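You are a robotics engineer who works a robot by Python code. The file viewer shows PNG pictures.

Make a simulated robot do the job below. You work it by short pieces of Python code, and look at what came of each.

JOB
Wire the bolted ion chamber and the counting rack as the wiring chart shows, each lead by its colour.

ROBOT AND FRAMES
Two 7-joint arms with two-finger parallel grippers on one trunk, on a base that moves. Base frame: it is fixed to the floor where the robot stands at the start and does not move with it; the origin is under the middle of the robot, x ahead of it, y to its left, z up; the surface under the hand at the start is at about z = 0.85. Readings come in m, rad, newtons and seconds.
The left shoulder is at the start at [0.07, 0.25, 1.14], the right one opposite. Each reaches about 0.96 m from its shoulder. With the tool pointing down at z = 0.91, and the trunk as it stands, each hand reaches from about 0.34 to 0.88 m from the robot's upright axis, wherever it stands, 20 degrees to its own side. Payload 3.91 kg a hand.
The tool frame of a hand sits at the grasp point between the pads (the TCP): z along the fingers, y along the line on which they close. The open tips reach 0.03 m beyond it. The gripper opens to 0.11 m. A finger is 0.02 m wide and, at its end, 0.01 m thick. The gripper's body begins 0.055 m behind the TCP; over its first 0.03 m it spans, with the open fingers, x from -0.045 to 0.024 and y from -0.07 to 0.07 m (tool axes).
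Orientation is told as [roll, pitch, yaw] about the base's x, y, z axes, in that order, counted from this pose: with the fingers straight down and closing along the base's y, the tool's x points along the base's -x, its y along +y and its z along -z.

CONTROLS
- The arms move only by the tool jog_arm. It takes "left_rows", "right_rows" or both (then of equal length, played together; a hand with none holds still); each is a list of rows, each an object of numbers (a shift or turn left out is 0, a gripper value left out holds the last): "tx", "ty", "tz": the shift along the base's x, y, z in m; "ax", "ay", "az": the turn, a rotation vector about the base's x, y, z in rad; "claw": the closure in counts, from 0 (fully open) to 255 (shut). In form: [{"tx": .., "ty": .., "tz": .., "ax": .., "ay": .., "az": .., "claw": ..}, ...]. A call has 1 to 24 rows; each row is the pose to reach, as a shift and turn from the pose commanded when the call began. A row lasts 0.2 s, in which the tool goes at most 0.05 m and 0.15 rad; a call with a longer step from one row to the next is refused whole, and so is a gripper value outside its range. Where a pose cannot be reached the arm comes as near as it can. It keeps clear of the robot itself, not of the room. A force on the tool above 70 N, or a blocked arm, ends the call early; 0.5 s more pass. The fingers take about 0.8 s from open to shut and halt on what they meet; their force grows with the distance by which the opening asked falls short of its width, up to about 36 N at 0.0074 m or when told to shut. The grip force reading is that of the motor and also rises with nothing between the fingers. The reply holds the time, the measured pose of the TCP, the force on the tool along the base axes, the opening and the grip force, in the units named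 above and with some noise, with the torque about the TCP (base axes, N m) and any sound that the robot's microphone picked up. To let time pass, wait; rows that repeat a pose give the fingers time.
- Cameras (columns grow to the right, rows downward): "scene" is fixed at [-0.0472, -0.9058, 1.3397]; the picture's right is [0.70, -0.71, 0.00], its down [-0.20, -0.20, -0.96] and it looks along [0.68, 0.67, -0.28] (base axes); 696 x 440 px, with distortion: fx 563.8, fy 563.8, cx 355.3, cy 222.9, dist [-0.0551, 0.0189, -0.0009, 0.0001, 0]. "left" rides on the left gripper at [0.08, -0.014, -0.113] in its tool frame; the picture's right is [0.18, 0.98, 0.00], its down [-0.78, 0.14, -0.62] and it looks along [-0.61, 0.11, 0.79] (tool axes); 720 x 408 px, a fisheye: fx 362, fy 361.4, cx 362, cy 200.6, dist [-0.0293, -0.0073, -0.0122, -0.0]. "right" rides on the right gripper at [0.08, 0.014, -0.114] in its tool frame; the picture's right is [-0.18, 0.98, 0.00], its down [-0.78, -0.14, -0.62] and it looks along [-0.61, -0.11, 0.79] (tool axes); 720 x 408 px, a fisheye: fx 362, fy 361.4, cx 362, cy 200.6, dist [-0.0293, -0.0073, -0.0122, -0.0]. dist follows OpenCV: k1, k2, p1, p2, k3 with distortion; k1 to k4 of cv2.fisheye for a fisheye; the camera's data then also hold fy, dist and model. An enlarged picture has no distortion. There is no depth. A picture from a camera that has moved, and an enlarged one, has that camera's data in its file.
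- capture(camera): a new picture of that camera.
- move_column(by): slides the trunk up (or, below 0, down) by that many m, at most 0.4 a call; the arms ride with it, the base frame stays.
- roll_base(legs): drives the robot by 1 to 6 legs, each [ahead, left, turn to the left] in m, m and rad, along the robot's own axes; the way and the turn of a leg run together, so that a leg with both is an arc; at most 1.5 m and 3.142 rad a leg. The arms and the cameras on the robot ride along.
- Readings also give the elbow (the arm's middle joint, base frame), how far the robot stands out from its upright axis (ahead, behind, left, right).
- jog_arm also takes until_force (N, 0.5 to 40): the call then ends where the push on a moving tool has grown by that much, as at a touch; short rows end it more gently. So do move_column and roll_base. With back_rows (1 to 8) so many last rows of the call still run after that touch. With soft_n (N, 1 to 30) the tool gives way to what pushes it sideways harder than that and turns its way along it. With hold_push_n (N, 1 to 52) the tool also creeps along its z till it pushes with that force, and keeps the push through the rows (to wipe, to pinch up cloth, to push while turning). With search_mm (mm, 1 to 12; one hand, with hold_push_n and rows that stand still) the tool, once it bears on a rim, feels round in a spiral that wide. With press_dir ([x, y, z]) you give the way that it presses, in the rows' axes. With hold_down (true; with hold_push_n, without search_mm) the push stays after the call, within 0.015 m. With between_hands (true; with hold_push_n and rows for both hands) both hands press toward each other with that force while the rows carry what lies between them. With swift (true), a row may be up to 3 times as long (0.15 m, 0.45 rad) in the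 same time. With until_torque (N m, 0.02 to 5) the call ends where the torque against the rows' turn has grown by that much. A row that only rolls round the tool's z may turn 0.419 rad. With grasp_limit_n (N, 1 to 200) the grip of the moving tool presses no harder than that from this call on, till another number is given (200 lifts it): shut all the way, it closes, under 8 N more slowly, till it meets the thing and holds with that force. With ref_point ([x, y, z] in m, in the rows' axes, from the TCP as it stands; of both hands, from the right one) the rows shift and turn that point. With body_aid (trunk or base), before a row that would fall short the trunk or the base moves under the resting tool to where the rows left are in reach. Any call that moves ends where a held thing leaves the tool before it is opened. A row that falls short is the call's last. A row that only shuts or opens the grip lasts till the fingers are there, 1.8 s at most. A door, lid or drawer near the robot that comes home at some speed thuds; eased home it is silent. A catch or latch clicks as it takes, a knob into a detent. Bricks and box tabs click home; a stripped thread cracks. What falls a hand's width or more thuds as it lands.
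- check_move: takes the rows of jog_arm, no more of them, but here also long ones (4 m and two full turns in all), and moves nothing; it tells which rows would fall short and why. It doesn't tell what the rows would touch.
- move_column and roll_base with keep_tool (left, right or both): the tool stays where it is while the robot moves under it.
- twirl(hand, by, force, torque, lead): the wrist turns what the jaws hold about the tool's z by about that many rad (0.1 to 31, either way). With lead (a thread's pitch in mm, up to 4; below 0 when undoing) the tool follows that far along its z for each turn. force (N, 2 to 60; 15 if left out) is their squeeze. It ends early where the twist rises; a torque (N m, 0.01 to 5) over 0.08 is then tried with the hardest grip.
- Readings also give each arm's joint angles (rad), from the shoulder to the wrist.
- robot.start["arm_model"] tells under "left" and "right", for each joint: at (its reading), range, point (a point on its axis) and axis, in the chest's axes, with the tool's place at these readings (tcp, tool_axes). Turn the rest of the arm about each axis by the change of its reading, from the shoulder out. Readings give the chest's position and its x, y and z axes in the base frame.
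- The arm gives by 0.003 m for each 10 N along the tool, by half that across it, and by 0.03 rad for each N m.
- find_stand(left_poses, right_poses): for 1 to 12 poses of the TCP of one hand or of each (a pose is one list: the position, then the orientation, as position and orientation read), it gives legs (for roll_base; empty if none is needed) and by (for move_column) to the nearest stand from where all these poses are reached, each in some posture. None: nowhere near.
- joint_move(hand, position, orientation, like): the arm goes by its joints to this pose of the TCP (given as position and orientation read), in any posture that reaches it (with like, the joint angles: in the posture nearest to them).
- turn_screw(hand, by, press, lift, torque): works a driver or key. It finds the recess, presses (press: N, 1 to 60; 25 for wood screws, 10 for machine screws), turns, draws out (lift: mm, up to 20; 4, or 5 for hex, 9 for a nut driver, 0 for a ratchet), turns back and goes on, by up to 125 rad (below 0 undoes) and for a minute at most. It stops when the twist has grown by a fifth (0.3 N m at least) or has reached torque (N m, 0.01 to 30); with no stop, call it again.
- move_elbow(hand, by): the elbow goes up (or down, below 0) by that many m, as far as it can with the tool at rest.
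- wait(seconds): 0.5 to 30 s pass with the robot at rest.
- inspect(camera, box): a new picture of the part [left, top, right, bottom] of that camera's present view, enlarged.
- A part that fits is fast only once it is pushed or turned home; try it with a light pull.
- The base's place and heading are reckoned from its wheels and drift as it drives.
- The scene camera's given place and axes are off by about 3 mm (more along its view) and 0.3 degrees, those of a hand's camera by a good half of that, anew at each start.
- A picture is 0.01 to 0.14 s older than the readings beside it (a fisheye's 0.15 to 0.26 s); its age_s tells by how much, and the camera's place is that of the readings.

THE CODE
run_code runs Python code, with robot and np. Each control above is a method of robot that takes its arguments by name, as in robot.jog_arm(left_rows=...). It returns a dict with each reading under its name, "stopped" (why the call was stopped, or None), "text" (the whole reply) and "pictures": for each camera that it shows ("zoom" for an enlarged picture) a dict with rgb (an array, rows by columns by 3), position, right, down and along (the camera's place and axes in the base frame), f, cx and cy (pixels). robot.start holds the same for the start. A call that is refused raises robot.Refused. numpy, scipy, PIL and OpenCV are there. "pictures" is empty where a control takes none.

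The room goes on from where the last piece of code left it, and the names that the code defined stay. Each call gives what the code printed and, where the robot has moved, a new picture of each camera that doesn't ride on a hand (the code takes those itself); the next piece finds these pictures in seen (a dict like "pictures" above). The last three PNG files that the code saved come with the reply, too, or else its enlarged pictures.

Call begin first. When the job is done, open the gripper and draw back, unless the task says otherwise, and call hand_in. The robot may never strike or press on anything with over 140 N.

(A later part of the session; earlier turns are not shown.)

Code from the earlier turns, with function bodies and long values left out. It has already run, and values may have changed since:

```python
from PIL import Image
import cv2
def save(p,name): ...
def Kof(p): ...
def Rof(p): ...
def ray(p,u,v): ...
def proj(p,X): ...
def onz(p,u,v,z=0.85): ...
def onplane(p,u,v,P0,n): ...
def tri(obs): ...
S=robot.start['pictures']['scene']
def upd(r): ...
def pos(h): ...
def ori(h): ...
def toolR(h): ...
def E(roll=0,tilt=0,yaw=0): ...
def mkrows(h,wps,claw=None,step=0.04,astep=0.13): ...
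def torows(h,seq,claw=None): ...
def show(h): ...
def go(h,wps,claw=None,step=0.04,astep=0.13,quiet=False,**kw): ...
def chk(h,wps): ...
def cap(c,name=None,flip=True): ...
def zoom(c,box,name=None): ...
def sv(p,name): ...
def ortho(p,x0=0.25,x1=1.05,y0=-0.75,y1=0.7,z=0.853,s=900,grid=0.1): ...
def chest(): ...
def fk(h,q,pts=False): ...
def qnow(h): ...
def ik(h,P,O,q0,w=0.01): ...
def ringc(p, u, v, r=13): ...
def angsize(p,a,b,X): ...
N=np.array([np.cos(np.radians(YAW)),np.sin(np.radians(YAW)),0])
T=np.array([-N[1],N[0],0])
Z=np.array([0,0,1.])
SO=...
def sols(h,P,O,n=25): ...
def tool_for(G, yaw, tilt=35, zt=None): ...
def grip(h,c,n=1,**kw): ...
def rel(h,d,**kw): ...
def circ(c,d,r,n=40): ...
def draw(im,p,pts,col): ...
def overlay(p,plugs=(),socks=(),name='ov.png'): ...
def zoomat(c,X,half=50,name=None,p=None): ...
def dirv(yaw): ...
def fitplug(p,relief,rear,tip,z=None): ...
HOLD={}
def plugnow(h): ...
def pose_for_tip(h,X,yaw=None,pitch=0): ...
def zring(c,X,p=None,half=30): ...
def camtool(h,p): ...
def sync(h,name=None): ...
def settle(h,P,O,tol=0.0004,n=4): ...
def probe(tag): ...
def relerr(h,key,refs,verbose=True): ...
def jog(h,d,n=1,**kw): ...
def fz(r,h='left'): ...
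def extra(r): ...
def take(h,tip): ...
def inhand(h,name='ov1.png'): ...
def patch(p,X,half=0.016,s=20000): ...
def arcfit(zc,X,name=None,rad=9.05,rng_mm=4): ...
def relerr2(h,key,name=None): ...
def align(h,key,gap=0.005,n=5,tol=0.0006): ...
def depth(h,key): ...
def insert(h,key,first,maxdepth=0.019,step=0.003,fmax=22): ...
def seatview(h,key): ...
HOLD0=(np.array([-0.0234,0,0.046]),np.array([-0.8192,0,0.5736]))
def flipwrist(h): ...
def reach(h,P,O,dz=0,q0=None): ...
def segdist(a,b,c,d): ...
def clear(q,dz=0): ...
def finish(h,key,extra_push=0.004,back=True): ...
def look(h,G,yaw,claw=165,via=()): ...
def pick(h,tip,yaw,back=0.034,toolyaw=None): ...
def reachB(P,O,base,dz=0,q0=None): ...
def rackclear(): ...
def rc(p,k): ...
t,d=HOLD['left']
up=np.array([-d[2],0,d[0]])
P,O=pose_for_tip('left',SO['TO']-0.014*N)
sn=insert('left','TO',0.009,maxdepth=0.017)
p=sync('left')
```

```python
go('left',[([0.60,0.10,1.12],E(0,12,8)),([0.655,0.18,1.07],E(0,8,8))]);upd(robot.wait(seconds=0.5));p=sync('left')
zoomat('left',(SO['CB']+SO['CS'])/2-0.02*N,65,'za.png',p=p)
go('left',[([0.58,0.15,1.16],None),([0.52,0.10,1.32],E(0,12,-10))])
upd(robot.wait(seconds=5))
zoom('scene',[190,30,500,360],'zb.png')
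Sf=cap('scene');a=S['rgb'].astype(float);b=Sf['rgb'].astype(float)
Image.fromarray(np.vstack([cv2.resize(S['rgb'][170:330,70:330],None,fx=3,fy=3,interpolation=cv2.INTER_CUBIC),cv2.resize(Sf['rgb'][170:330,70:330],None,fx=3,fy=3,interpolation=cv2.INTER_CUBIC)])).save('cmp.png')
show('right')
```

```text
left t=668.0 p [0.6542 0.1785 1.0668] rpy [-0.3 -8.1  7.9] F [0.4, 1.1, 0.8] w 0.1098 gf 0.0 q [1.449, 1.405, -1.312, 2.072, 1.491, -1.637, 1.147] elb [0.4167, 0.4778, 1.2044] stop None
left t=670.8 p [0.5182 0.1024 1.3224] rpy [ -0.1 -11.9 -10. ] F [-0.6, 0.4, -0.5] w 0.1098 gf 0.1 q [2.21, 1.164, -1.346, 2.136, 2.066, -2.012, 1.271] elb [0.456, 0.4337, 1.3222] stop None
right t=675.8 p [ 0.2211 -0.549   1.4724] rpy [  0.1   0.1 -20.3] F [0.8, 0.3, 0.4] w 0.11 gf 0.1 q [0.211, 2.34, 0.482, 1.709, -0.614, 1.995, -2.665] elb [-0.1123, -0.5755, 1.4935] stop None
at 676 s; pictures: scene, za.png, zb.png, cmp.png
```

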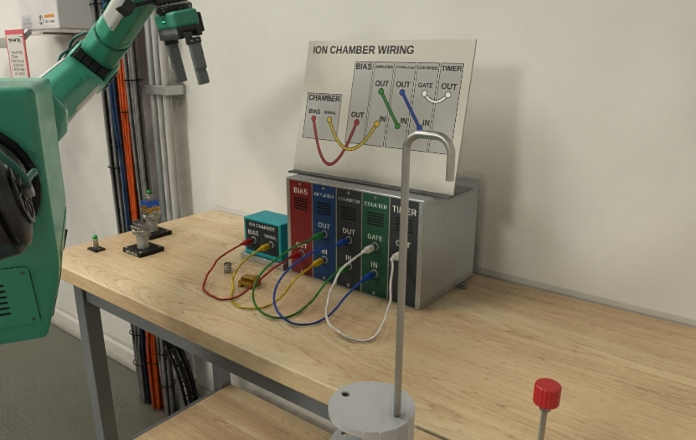

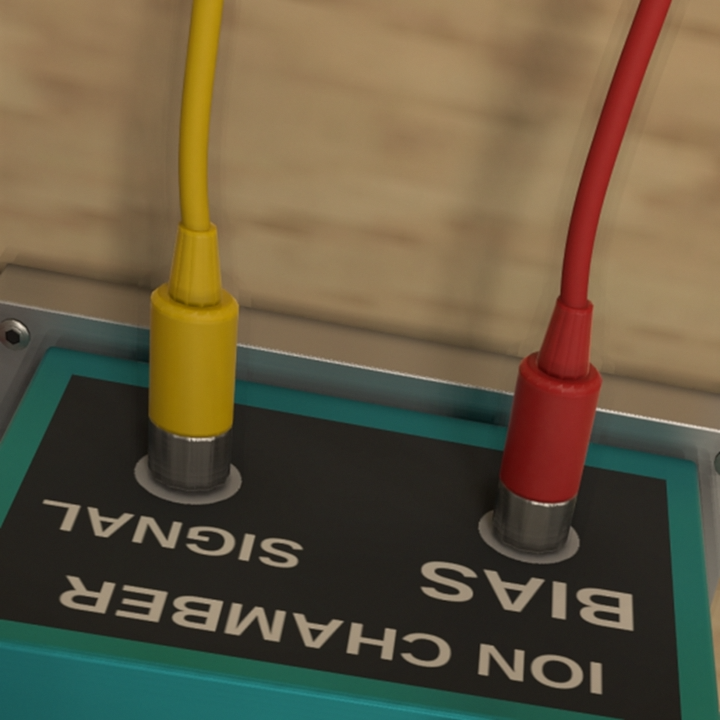

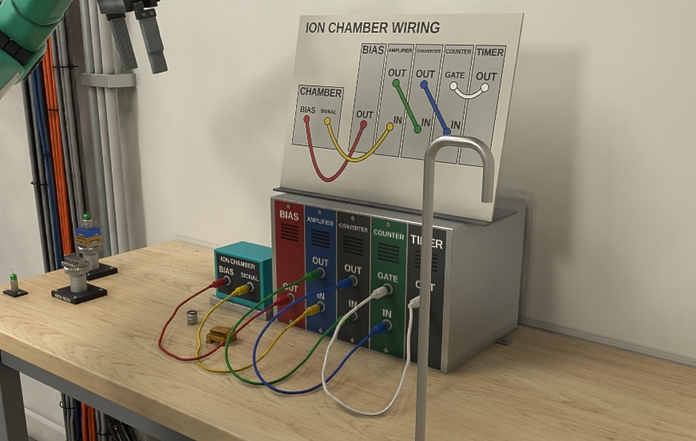

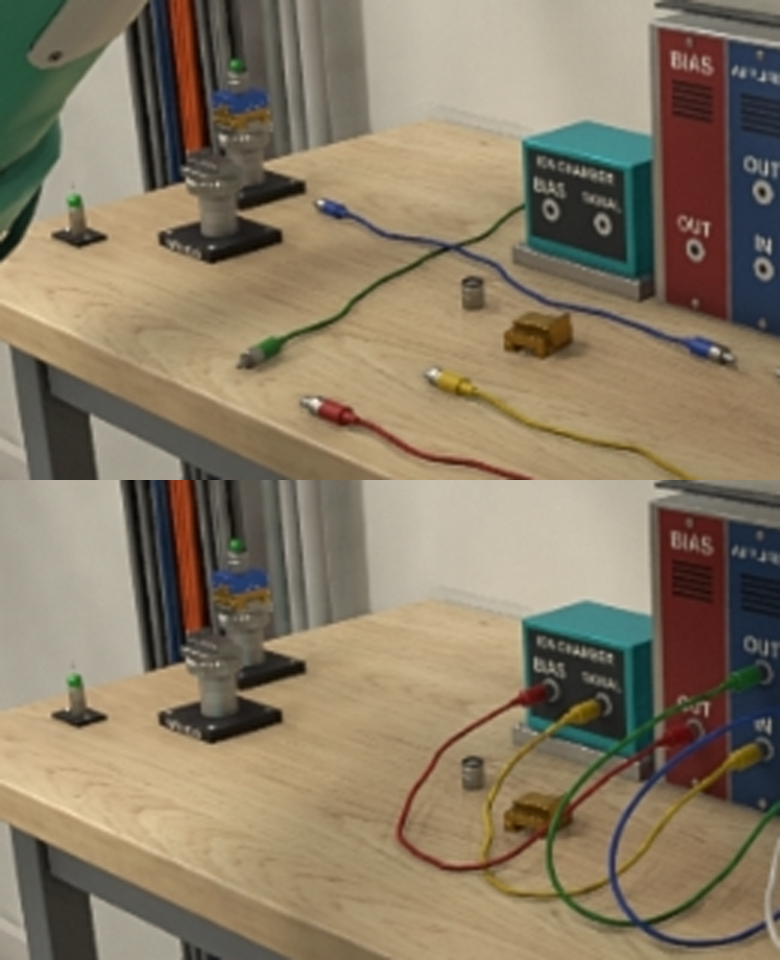

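```python
HOLD['left']=(HOLD0[0]+np.array([-0.5736,0,-0.8192])*0.002,HOLD0[1])
go('left',[([0.58,0.14,1.12],E(0,30,8)),([0.62,0.15,1.02],E(0,35,8.1))],claw=180);rackclear()
ims=[]
for k in ['CB','CS']:
    P,O=pose_for_tip('left',SO[k]+0.011*N)
    go('left',[(P-0.03*N+0.03*Z,O)],step=0.012,quiet=True);upd(robot.wait(seconds=0.5));p=sync('left')
    zc=zoomat('left',SO[k]-0.015*N,45,p=p);off,q=arcfit(zc,SO[k]);print(k,off@T,off[2],q)
    overlay(zc,[(SO[k]+off+0.011*N,N)],[SO[k]+off],name=k+'.png')
zoomat('scene',(SO['CB']+SO['CS'])/2-0.025*N,30,'zs.png');rackclear()
```

```text
left t=678.0 p [0.6197 0.1468 1.0229] rpy [  0.4 -34.7   8. ] F [0.6, -0.6, 0.8] w 0.0322 gf 0.1 q [1.614, 1.44, -1.737, 2.419, 0.873, -1.452, 1.541] elb [0.4023, 0.4851, 1.2119] stop None
axis clearance to rack/chart 0.246 elbow [0.4023, 0.4851, 1.2119]
CB -0.00034999999999999994 -5e-05 88.24943142360367
CS -0.0006499999999999999 -0.0006 87.19287420922983
axis clearance to rack/chart 0.190 elbow [0.4492, 0.4553, 1.2063]
at 683 s; pictures: scene, CB.png, CS.png, zs.png
```

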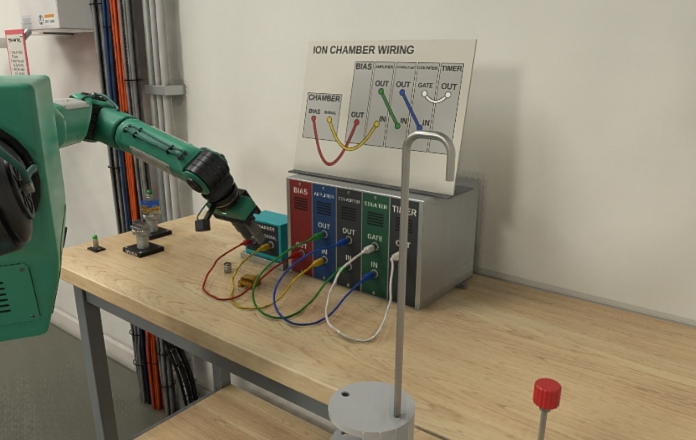

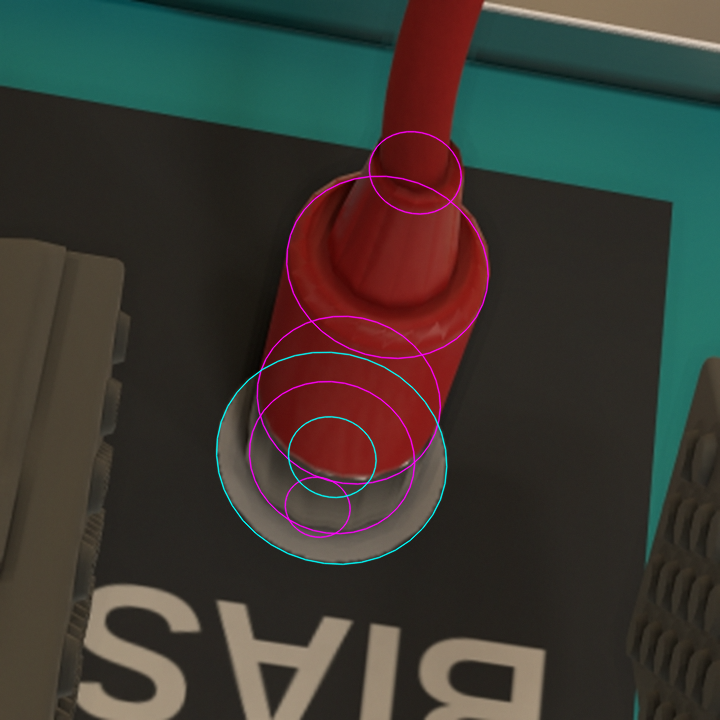

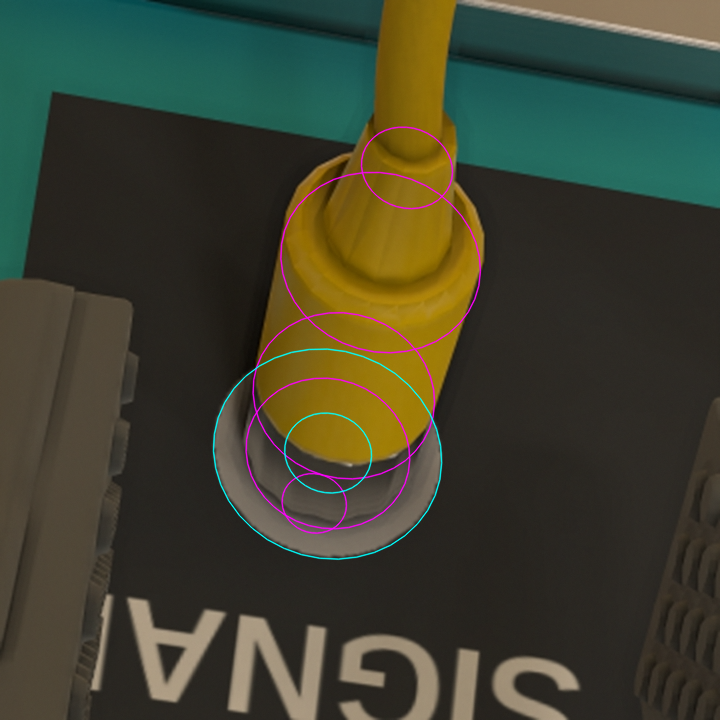

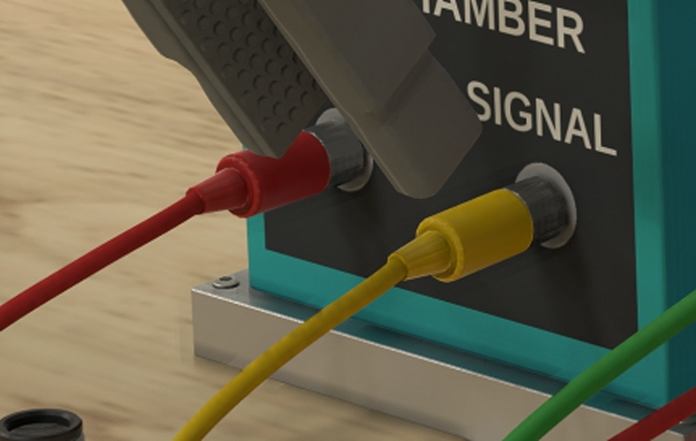

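```python
P,O=pose_for_tip('left',SO['CS']+0.011*N-0.001*Z)
sync('left');go('left',[(P-0.01*N+0.012*Z,O),(P,O)],step=0.005,until_force=4,quiet=True)
upd(robot.wait(seconds=0.5));e,zc,off=relerr2('left','CS')
if abs(e@T)>0.0006: jog('left',(e@T)*T*0.8,1)
grip('left',255,2)
r=jog('left',0.005*N,3);print(fz(r),extra(r))
# lift the rear: turn about the collar's front, nose down
def level(deg):
    ref=SO['CS']-pos('left');a=np.radians(deg)*T
    rows=[dict(ax=float(a[0]*s),ay=float(a[1]*s),az=float(a[2]*s)) for s in (0.34,0.67,1,1)]
    r=upd(robot.jog_arm(left_rows=rows,ref_point=[float(x) for x in ref]));print('level',fz(r),r['left_wrist_torque'],extra(r))
level(1.5);level(1.5)
seatview('left','CS')
```

```text
off [ 0.9 -0.7] q 79.8 to socket N,T,Z mm [-9.68 -0.15  0.13] dir [ 0.02 -0.16]
left t=686.6 p [0.6867 0.1292 0.927 ] rpy [  0.2 -34.7   8.1] F [-0.9, -0.5, 0.9] w 0.012 gf 36.0 q [1.475, 1.271, -1.861, 2.154, 0.689, -1.243, 1.625] elb [0.4585, 0.4472, 1.1979] stop None
[-10.8   0.3  -0.2] []
level [-12.7  -0.2  -0.1] [-0.07, 0.34, 0.02] []
level [-10.9  -0.7  -3.2] [-0.05, 0.29, -0.06] []
at 689 s; pictures: scene, arc.png, ov0.png, zs.png
```

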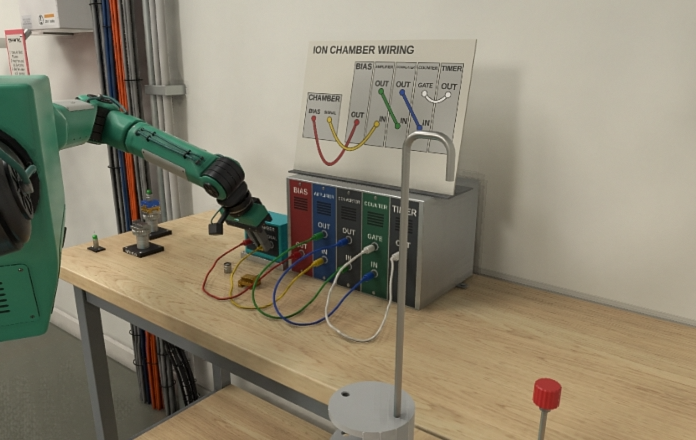

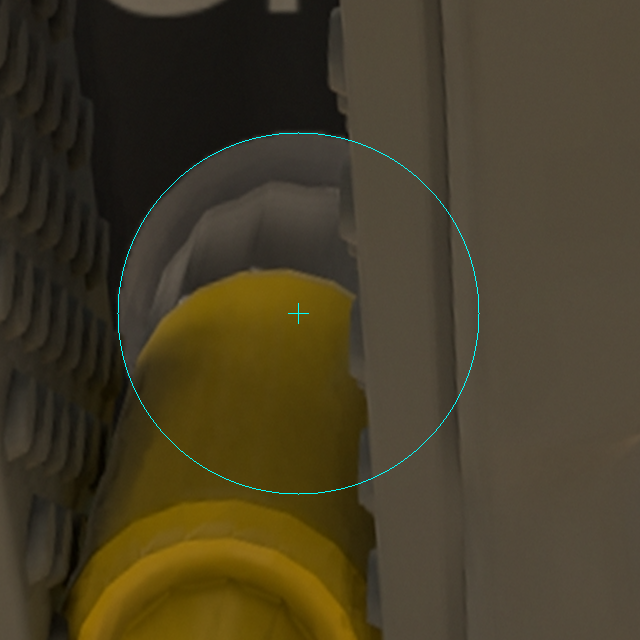

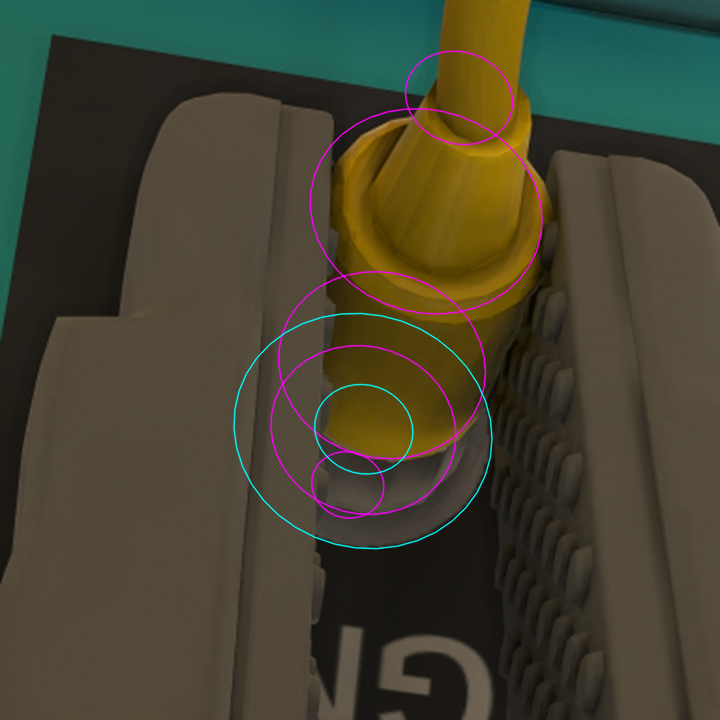

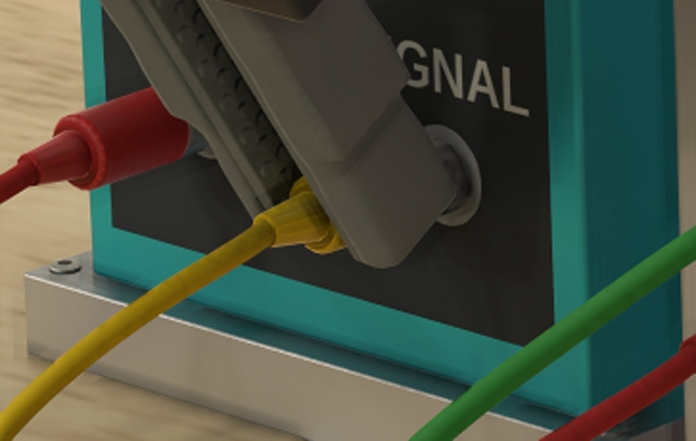

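```python
r=jog('left',-0.0005*T+0.001*N,2);print(fz(r),extra(r))
r=jog('left',-0.005*N,3);print(fz(r),extra(r))
for i in range(8):
    r=jog('left',-0.001*N,1);r2=upd(robot.wait(seconds=0.5));F=fz(r2);print(F,extra(r),extra(r2))
    if F[0]>3.5: break
p=sync('left');zc=zoomat('left',SO['CS']-0.008*N,50,p=p);off,q=arcfit(zc,SO['CS'],'arc_pull.png')
r=jog('left',0.005*N,3);print(fz(r),extra(r))
r=jog('left',-0.002*N,2);print(fz(r),extra(r))
grip('left',180,3)
P,O=pose_for_tip('left',SO['CS']+0.011*N)
go('left',[(P-0.03*N+0.03*Z,O)],step=0.01,quiet=True);upd(robot.wait(seconds=3));p=sync('left')
zc=zoomat('left',SO['CS']-0.015*N,45,p=p);off,q=arcfit(zc,SO['CS'])
overlay(zc,[(SO['CS']+off+0.011*N,N)],[SO['CS']+off],name='CS.png')
zoomat('scene',(SO['CB']+SO['CS'])/2-0.025*N,30,'zs.png')
```

```text
[-11.9  -1.5  -2.2] []
[-3.5  0.6 -2.8] []
[-1.4 -1.8 -3.4] [] []
[ 1.1 -0.7 -2.5] [] []
[ 4.2 -0.5 -2.5] [] []
[-7.5  0.1 -2.4] []
[-4.9  0.3 -0.4] []
left t=696.9 p [0.688  0.1301 0.9287] rpy [ -0.1 -31.2   8. ] F [-0.9, 0.5, -0.6] w 0.0321 gf 0.2 q [1.482, 1.272, -1.836, 2.133, 0.785, -1.236, 1.564] elb [0.4597, 0.4464, 1.1993] stop None
at 701 s; pictures: scene, arc_pull.png, CS.png, zs.png
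```

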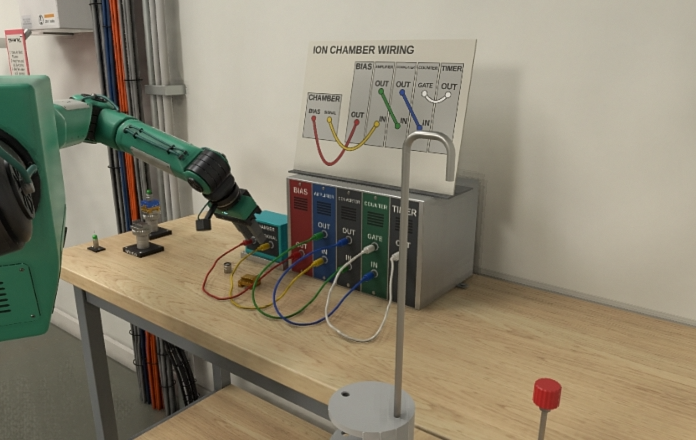

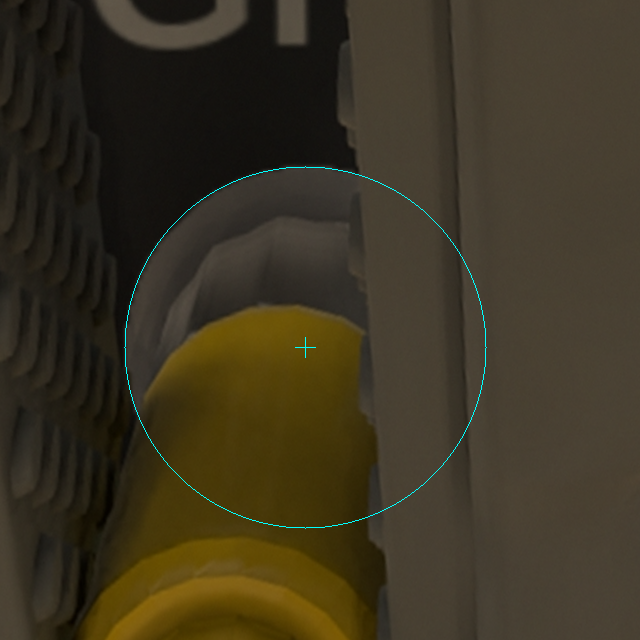

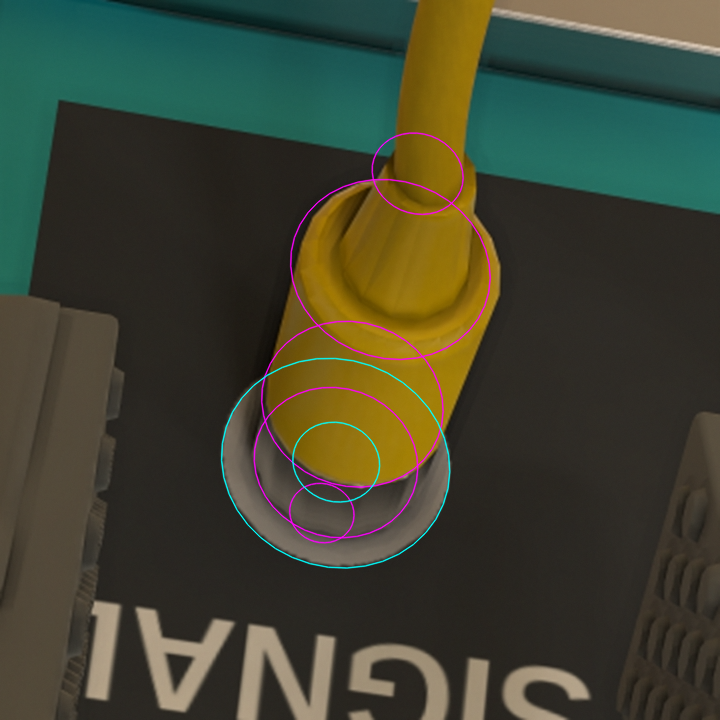

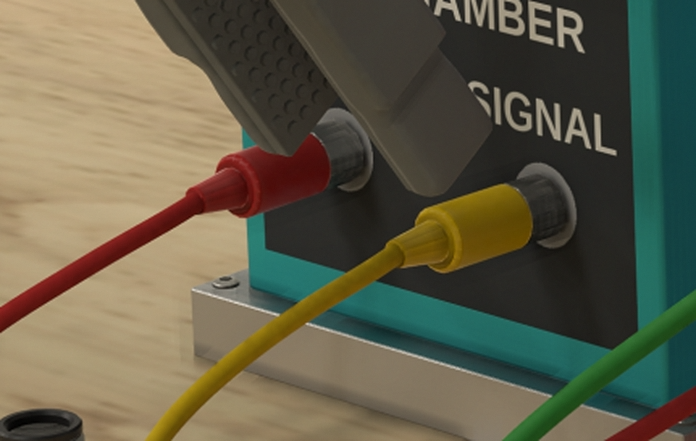

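```python
go('left',[([0.63,0.12,1.02],None),([0.58,0.12,1.14],E(0,25,0))],step=0.02)
go('left',[([0.54,0.08,1.28],E(0,15,-10))],claw=0)
r=upd(robot.wait(seconds=8));show('left');print(extra(r))
zoom('scene',[190,180,440,355],'za.png');zoom('scene',[190,30,500,360],'zb.png')
```

```text
left t=703.8 p [0.578  0.1226 1.141 ] rpy [  0.1 -25.    0.1] F [-0.2, -0.2, 0.1] w 0.0321 gf 0.1 q [1.789, 1.401, -1.464, 2.423, 1.405, -1.667, 1.346] elb [0.4171, 0.4805, 1.2432] stop None
left t=705.2 p [0.5418 0.0787 1.2782] rpy [ -0.2 -15.  -10. ] F [0.8, 0.2, 0.3] w 0.1099 gf 0.1 q [2.025, 1.159, -1.29, 2.211, 1.899, -1.925, 1.286] elb [0.4738, 0.4232, 1.3047] stop None
left t=713.2 p [0.5418 0.0784 1.2778] rpy [ -0.2 -15.1  -9.9] F [-1.1, -0.6, 0.2] w 0.1099 gf 0.0 q [2.023, 1.159, -1.29, 2.211, 1.897, -1.923, 1.286] elb [0.4738, 0.4232, 1.3047] stop None
[]
at 713 s; pictures: scene, za.png, zb.png
```

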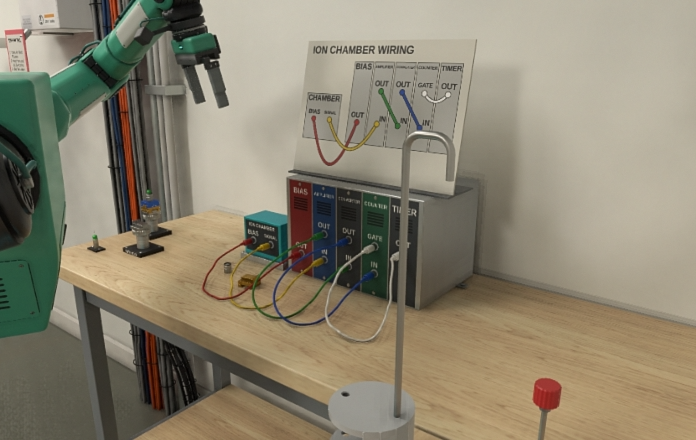

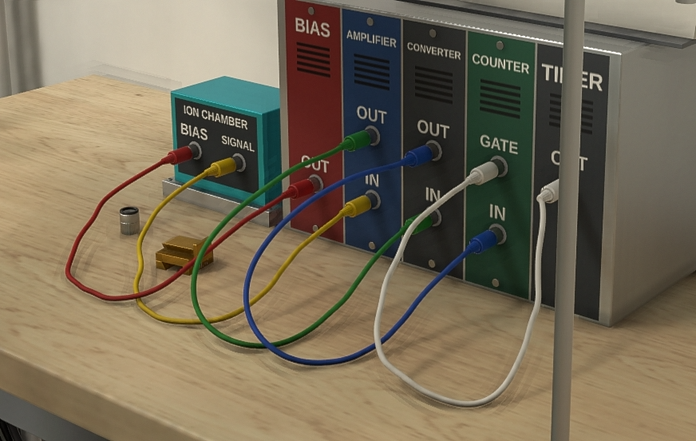

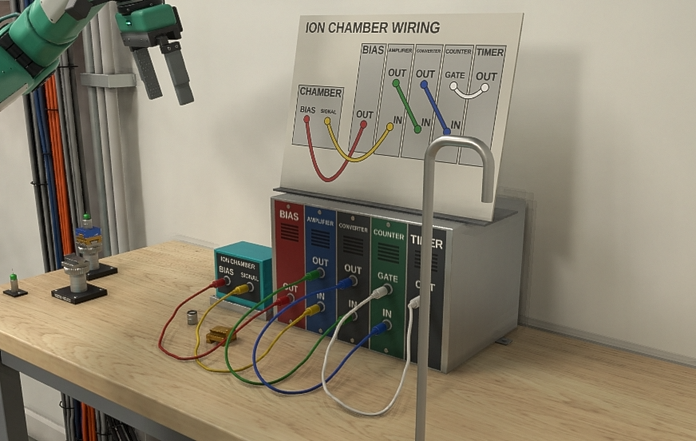

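Request:
hand_in()

```text
Handed in.
```

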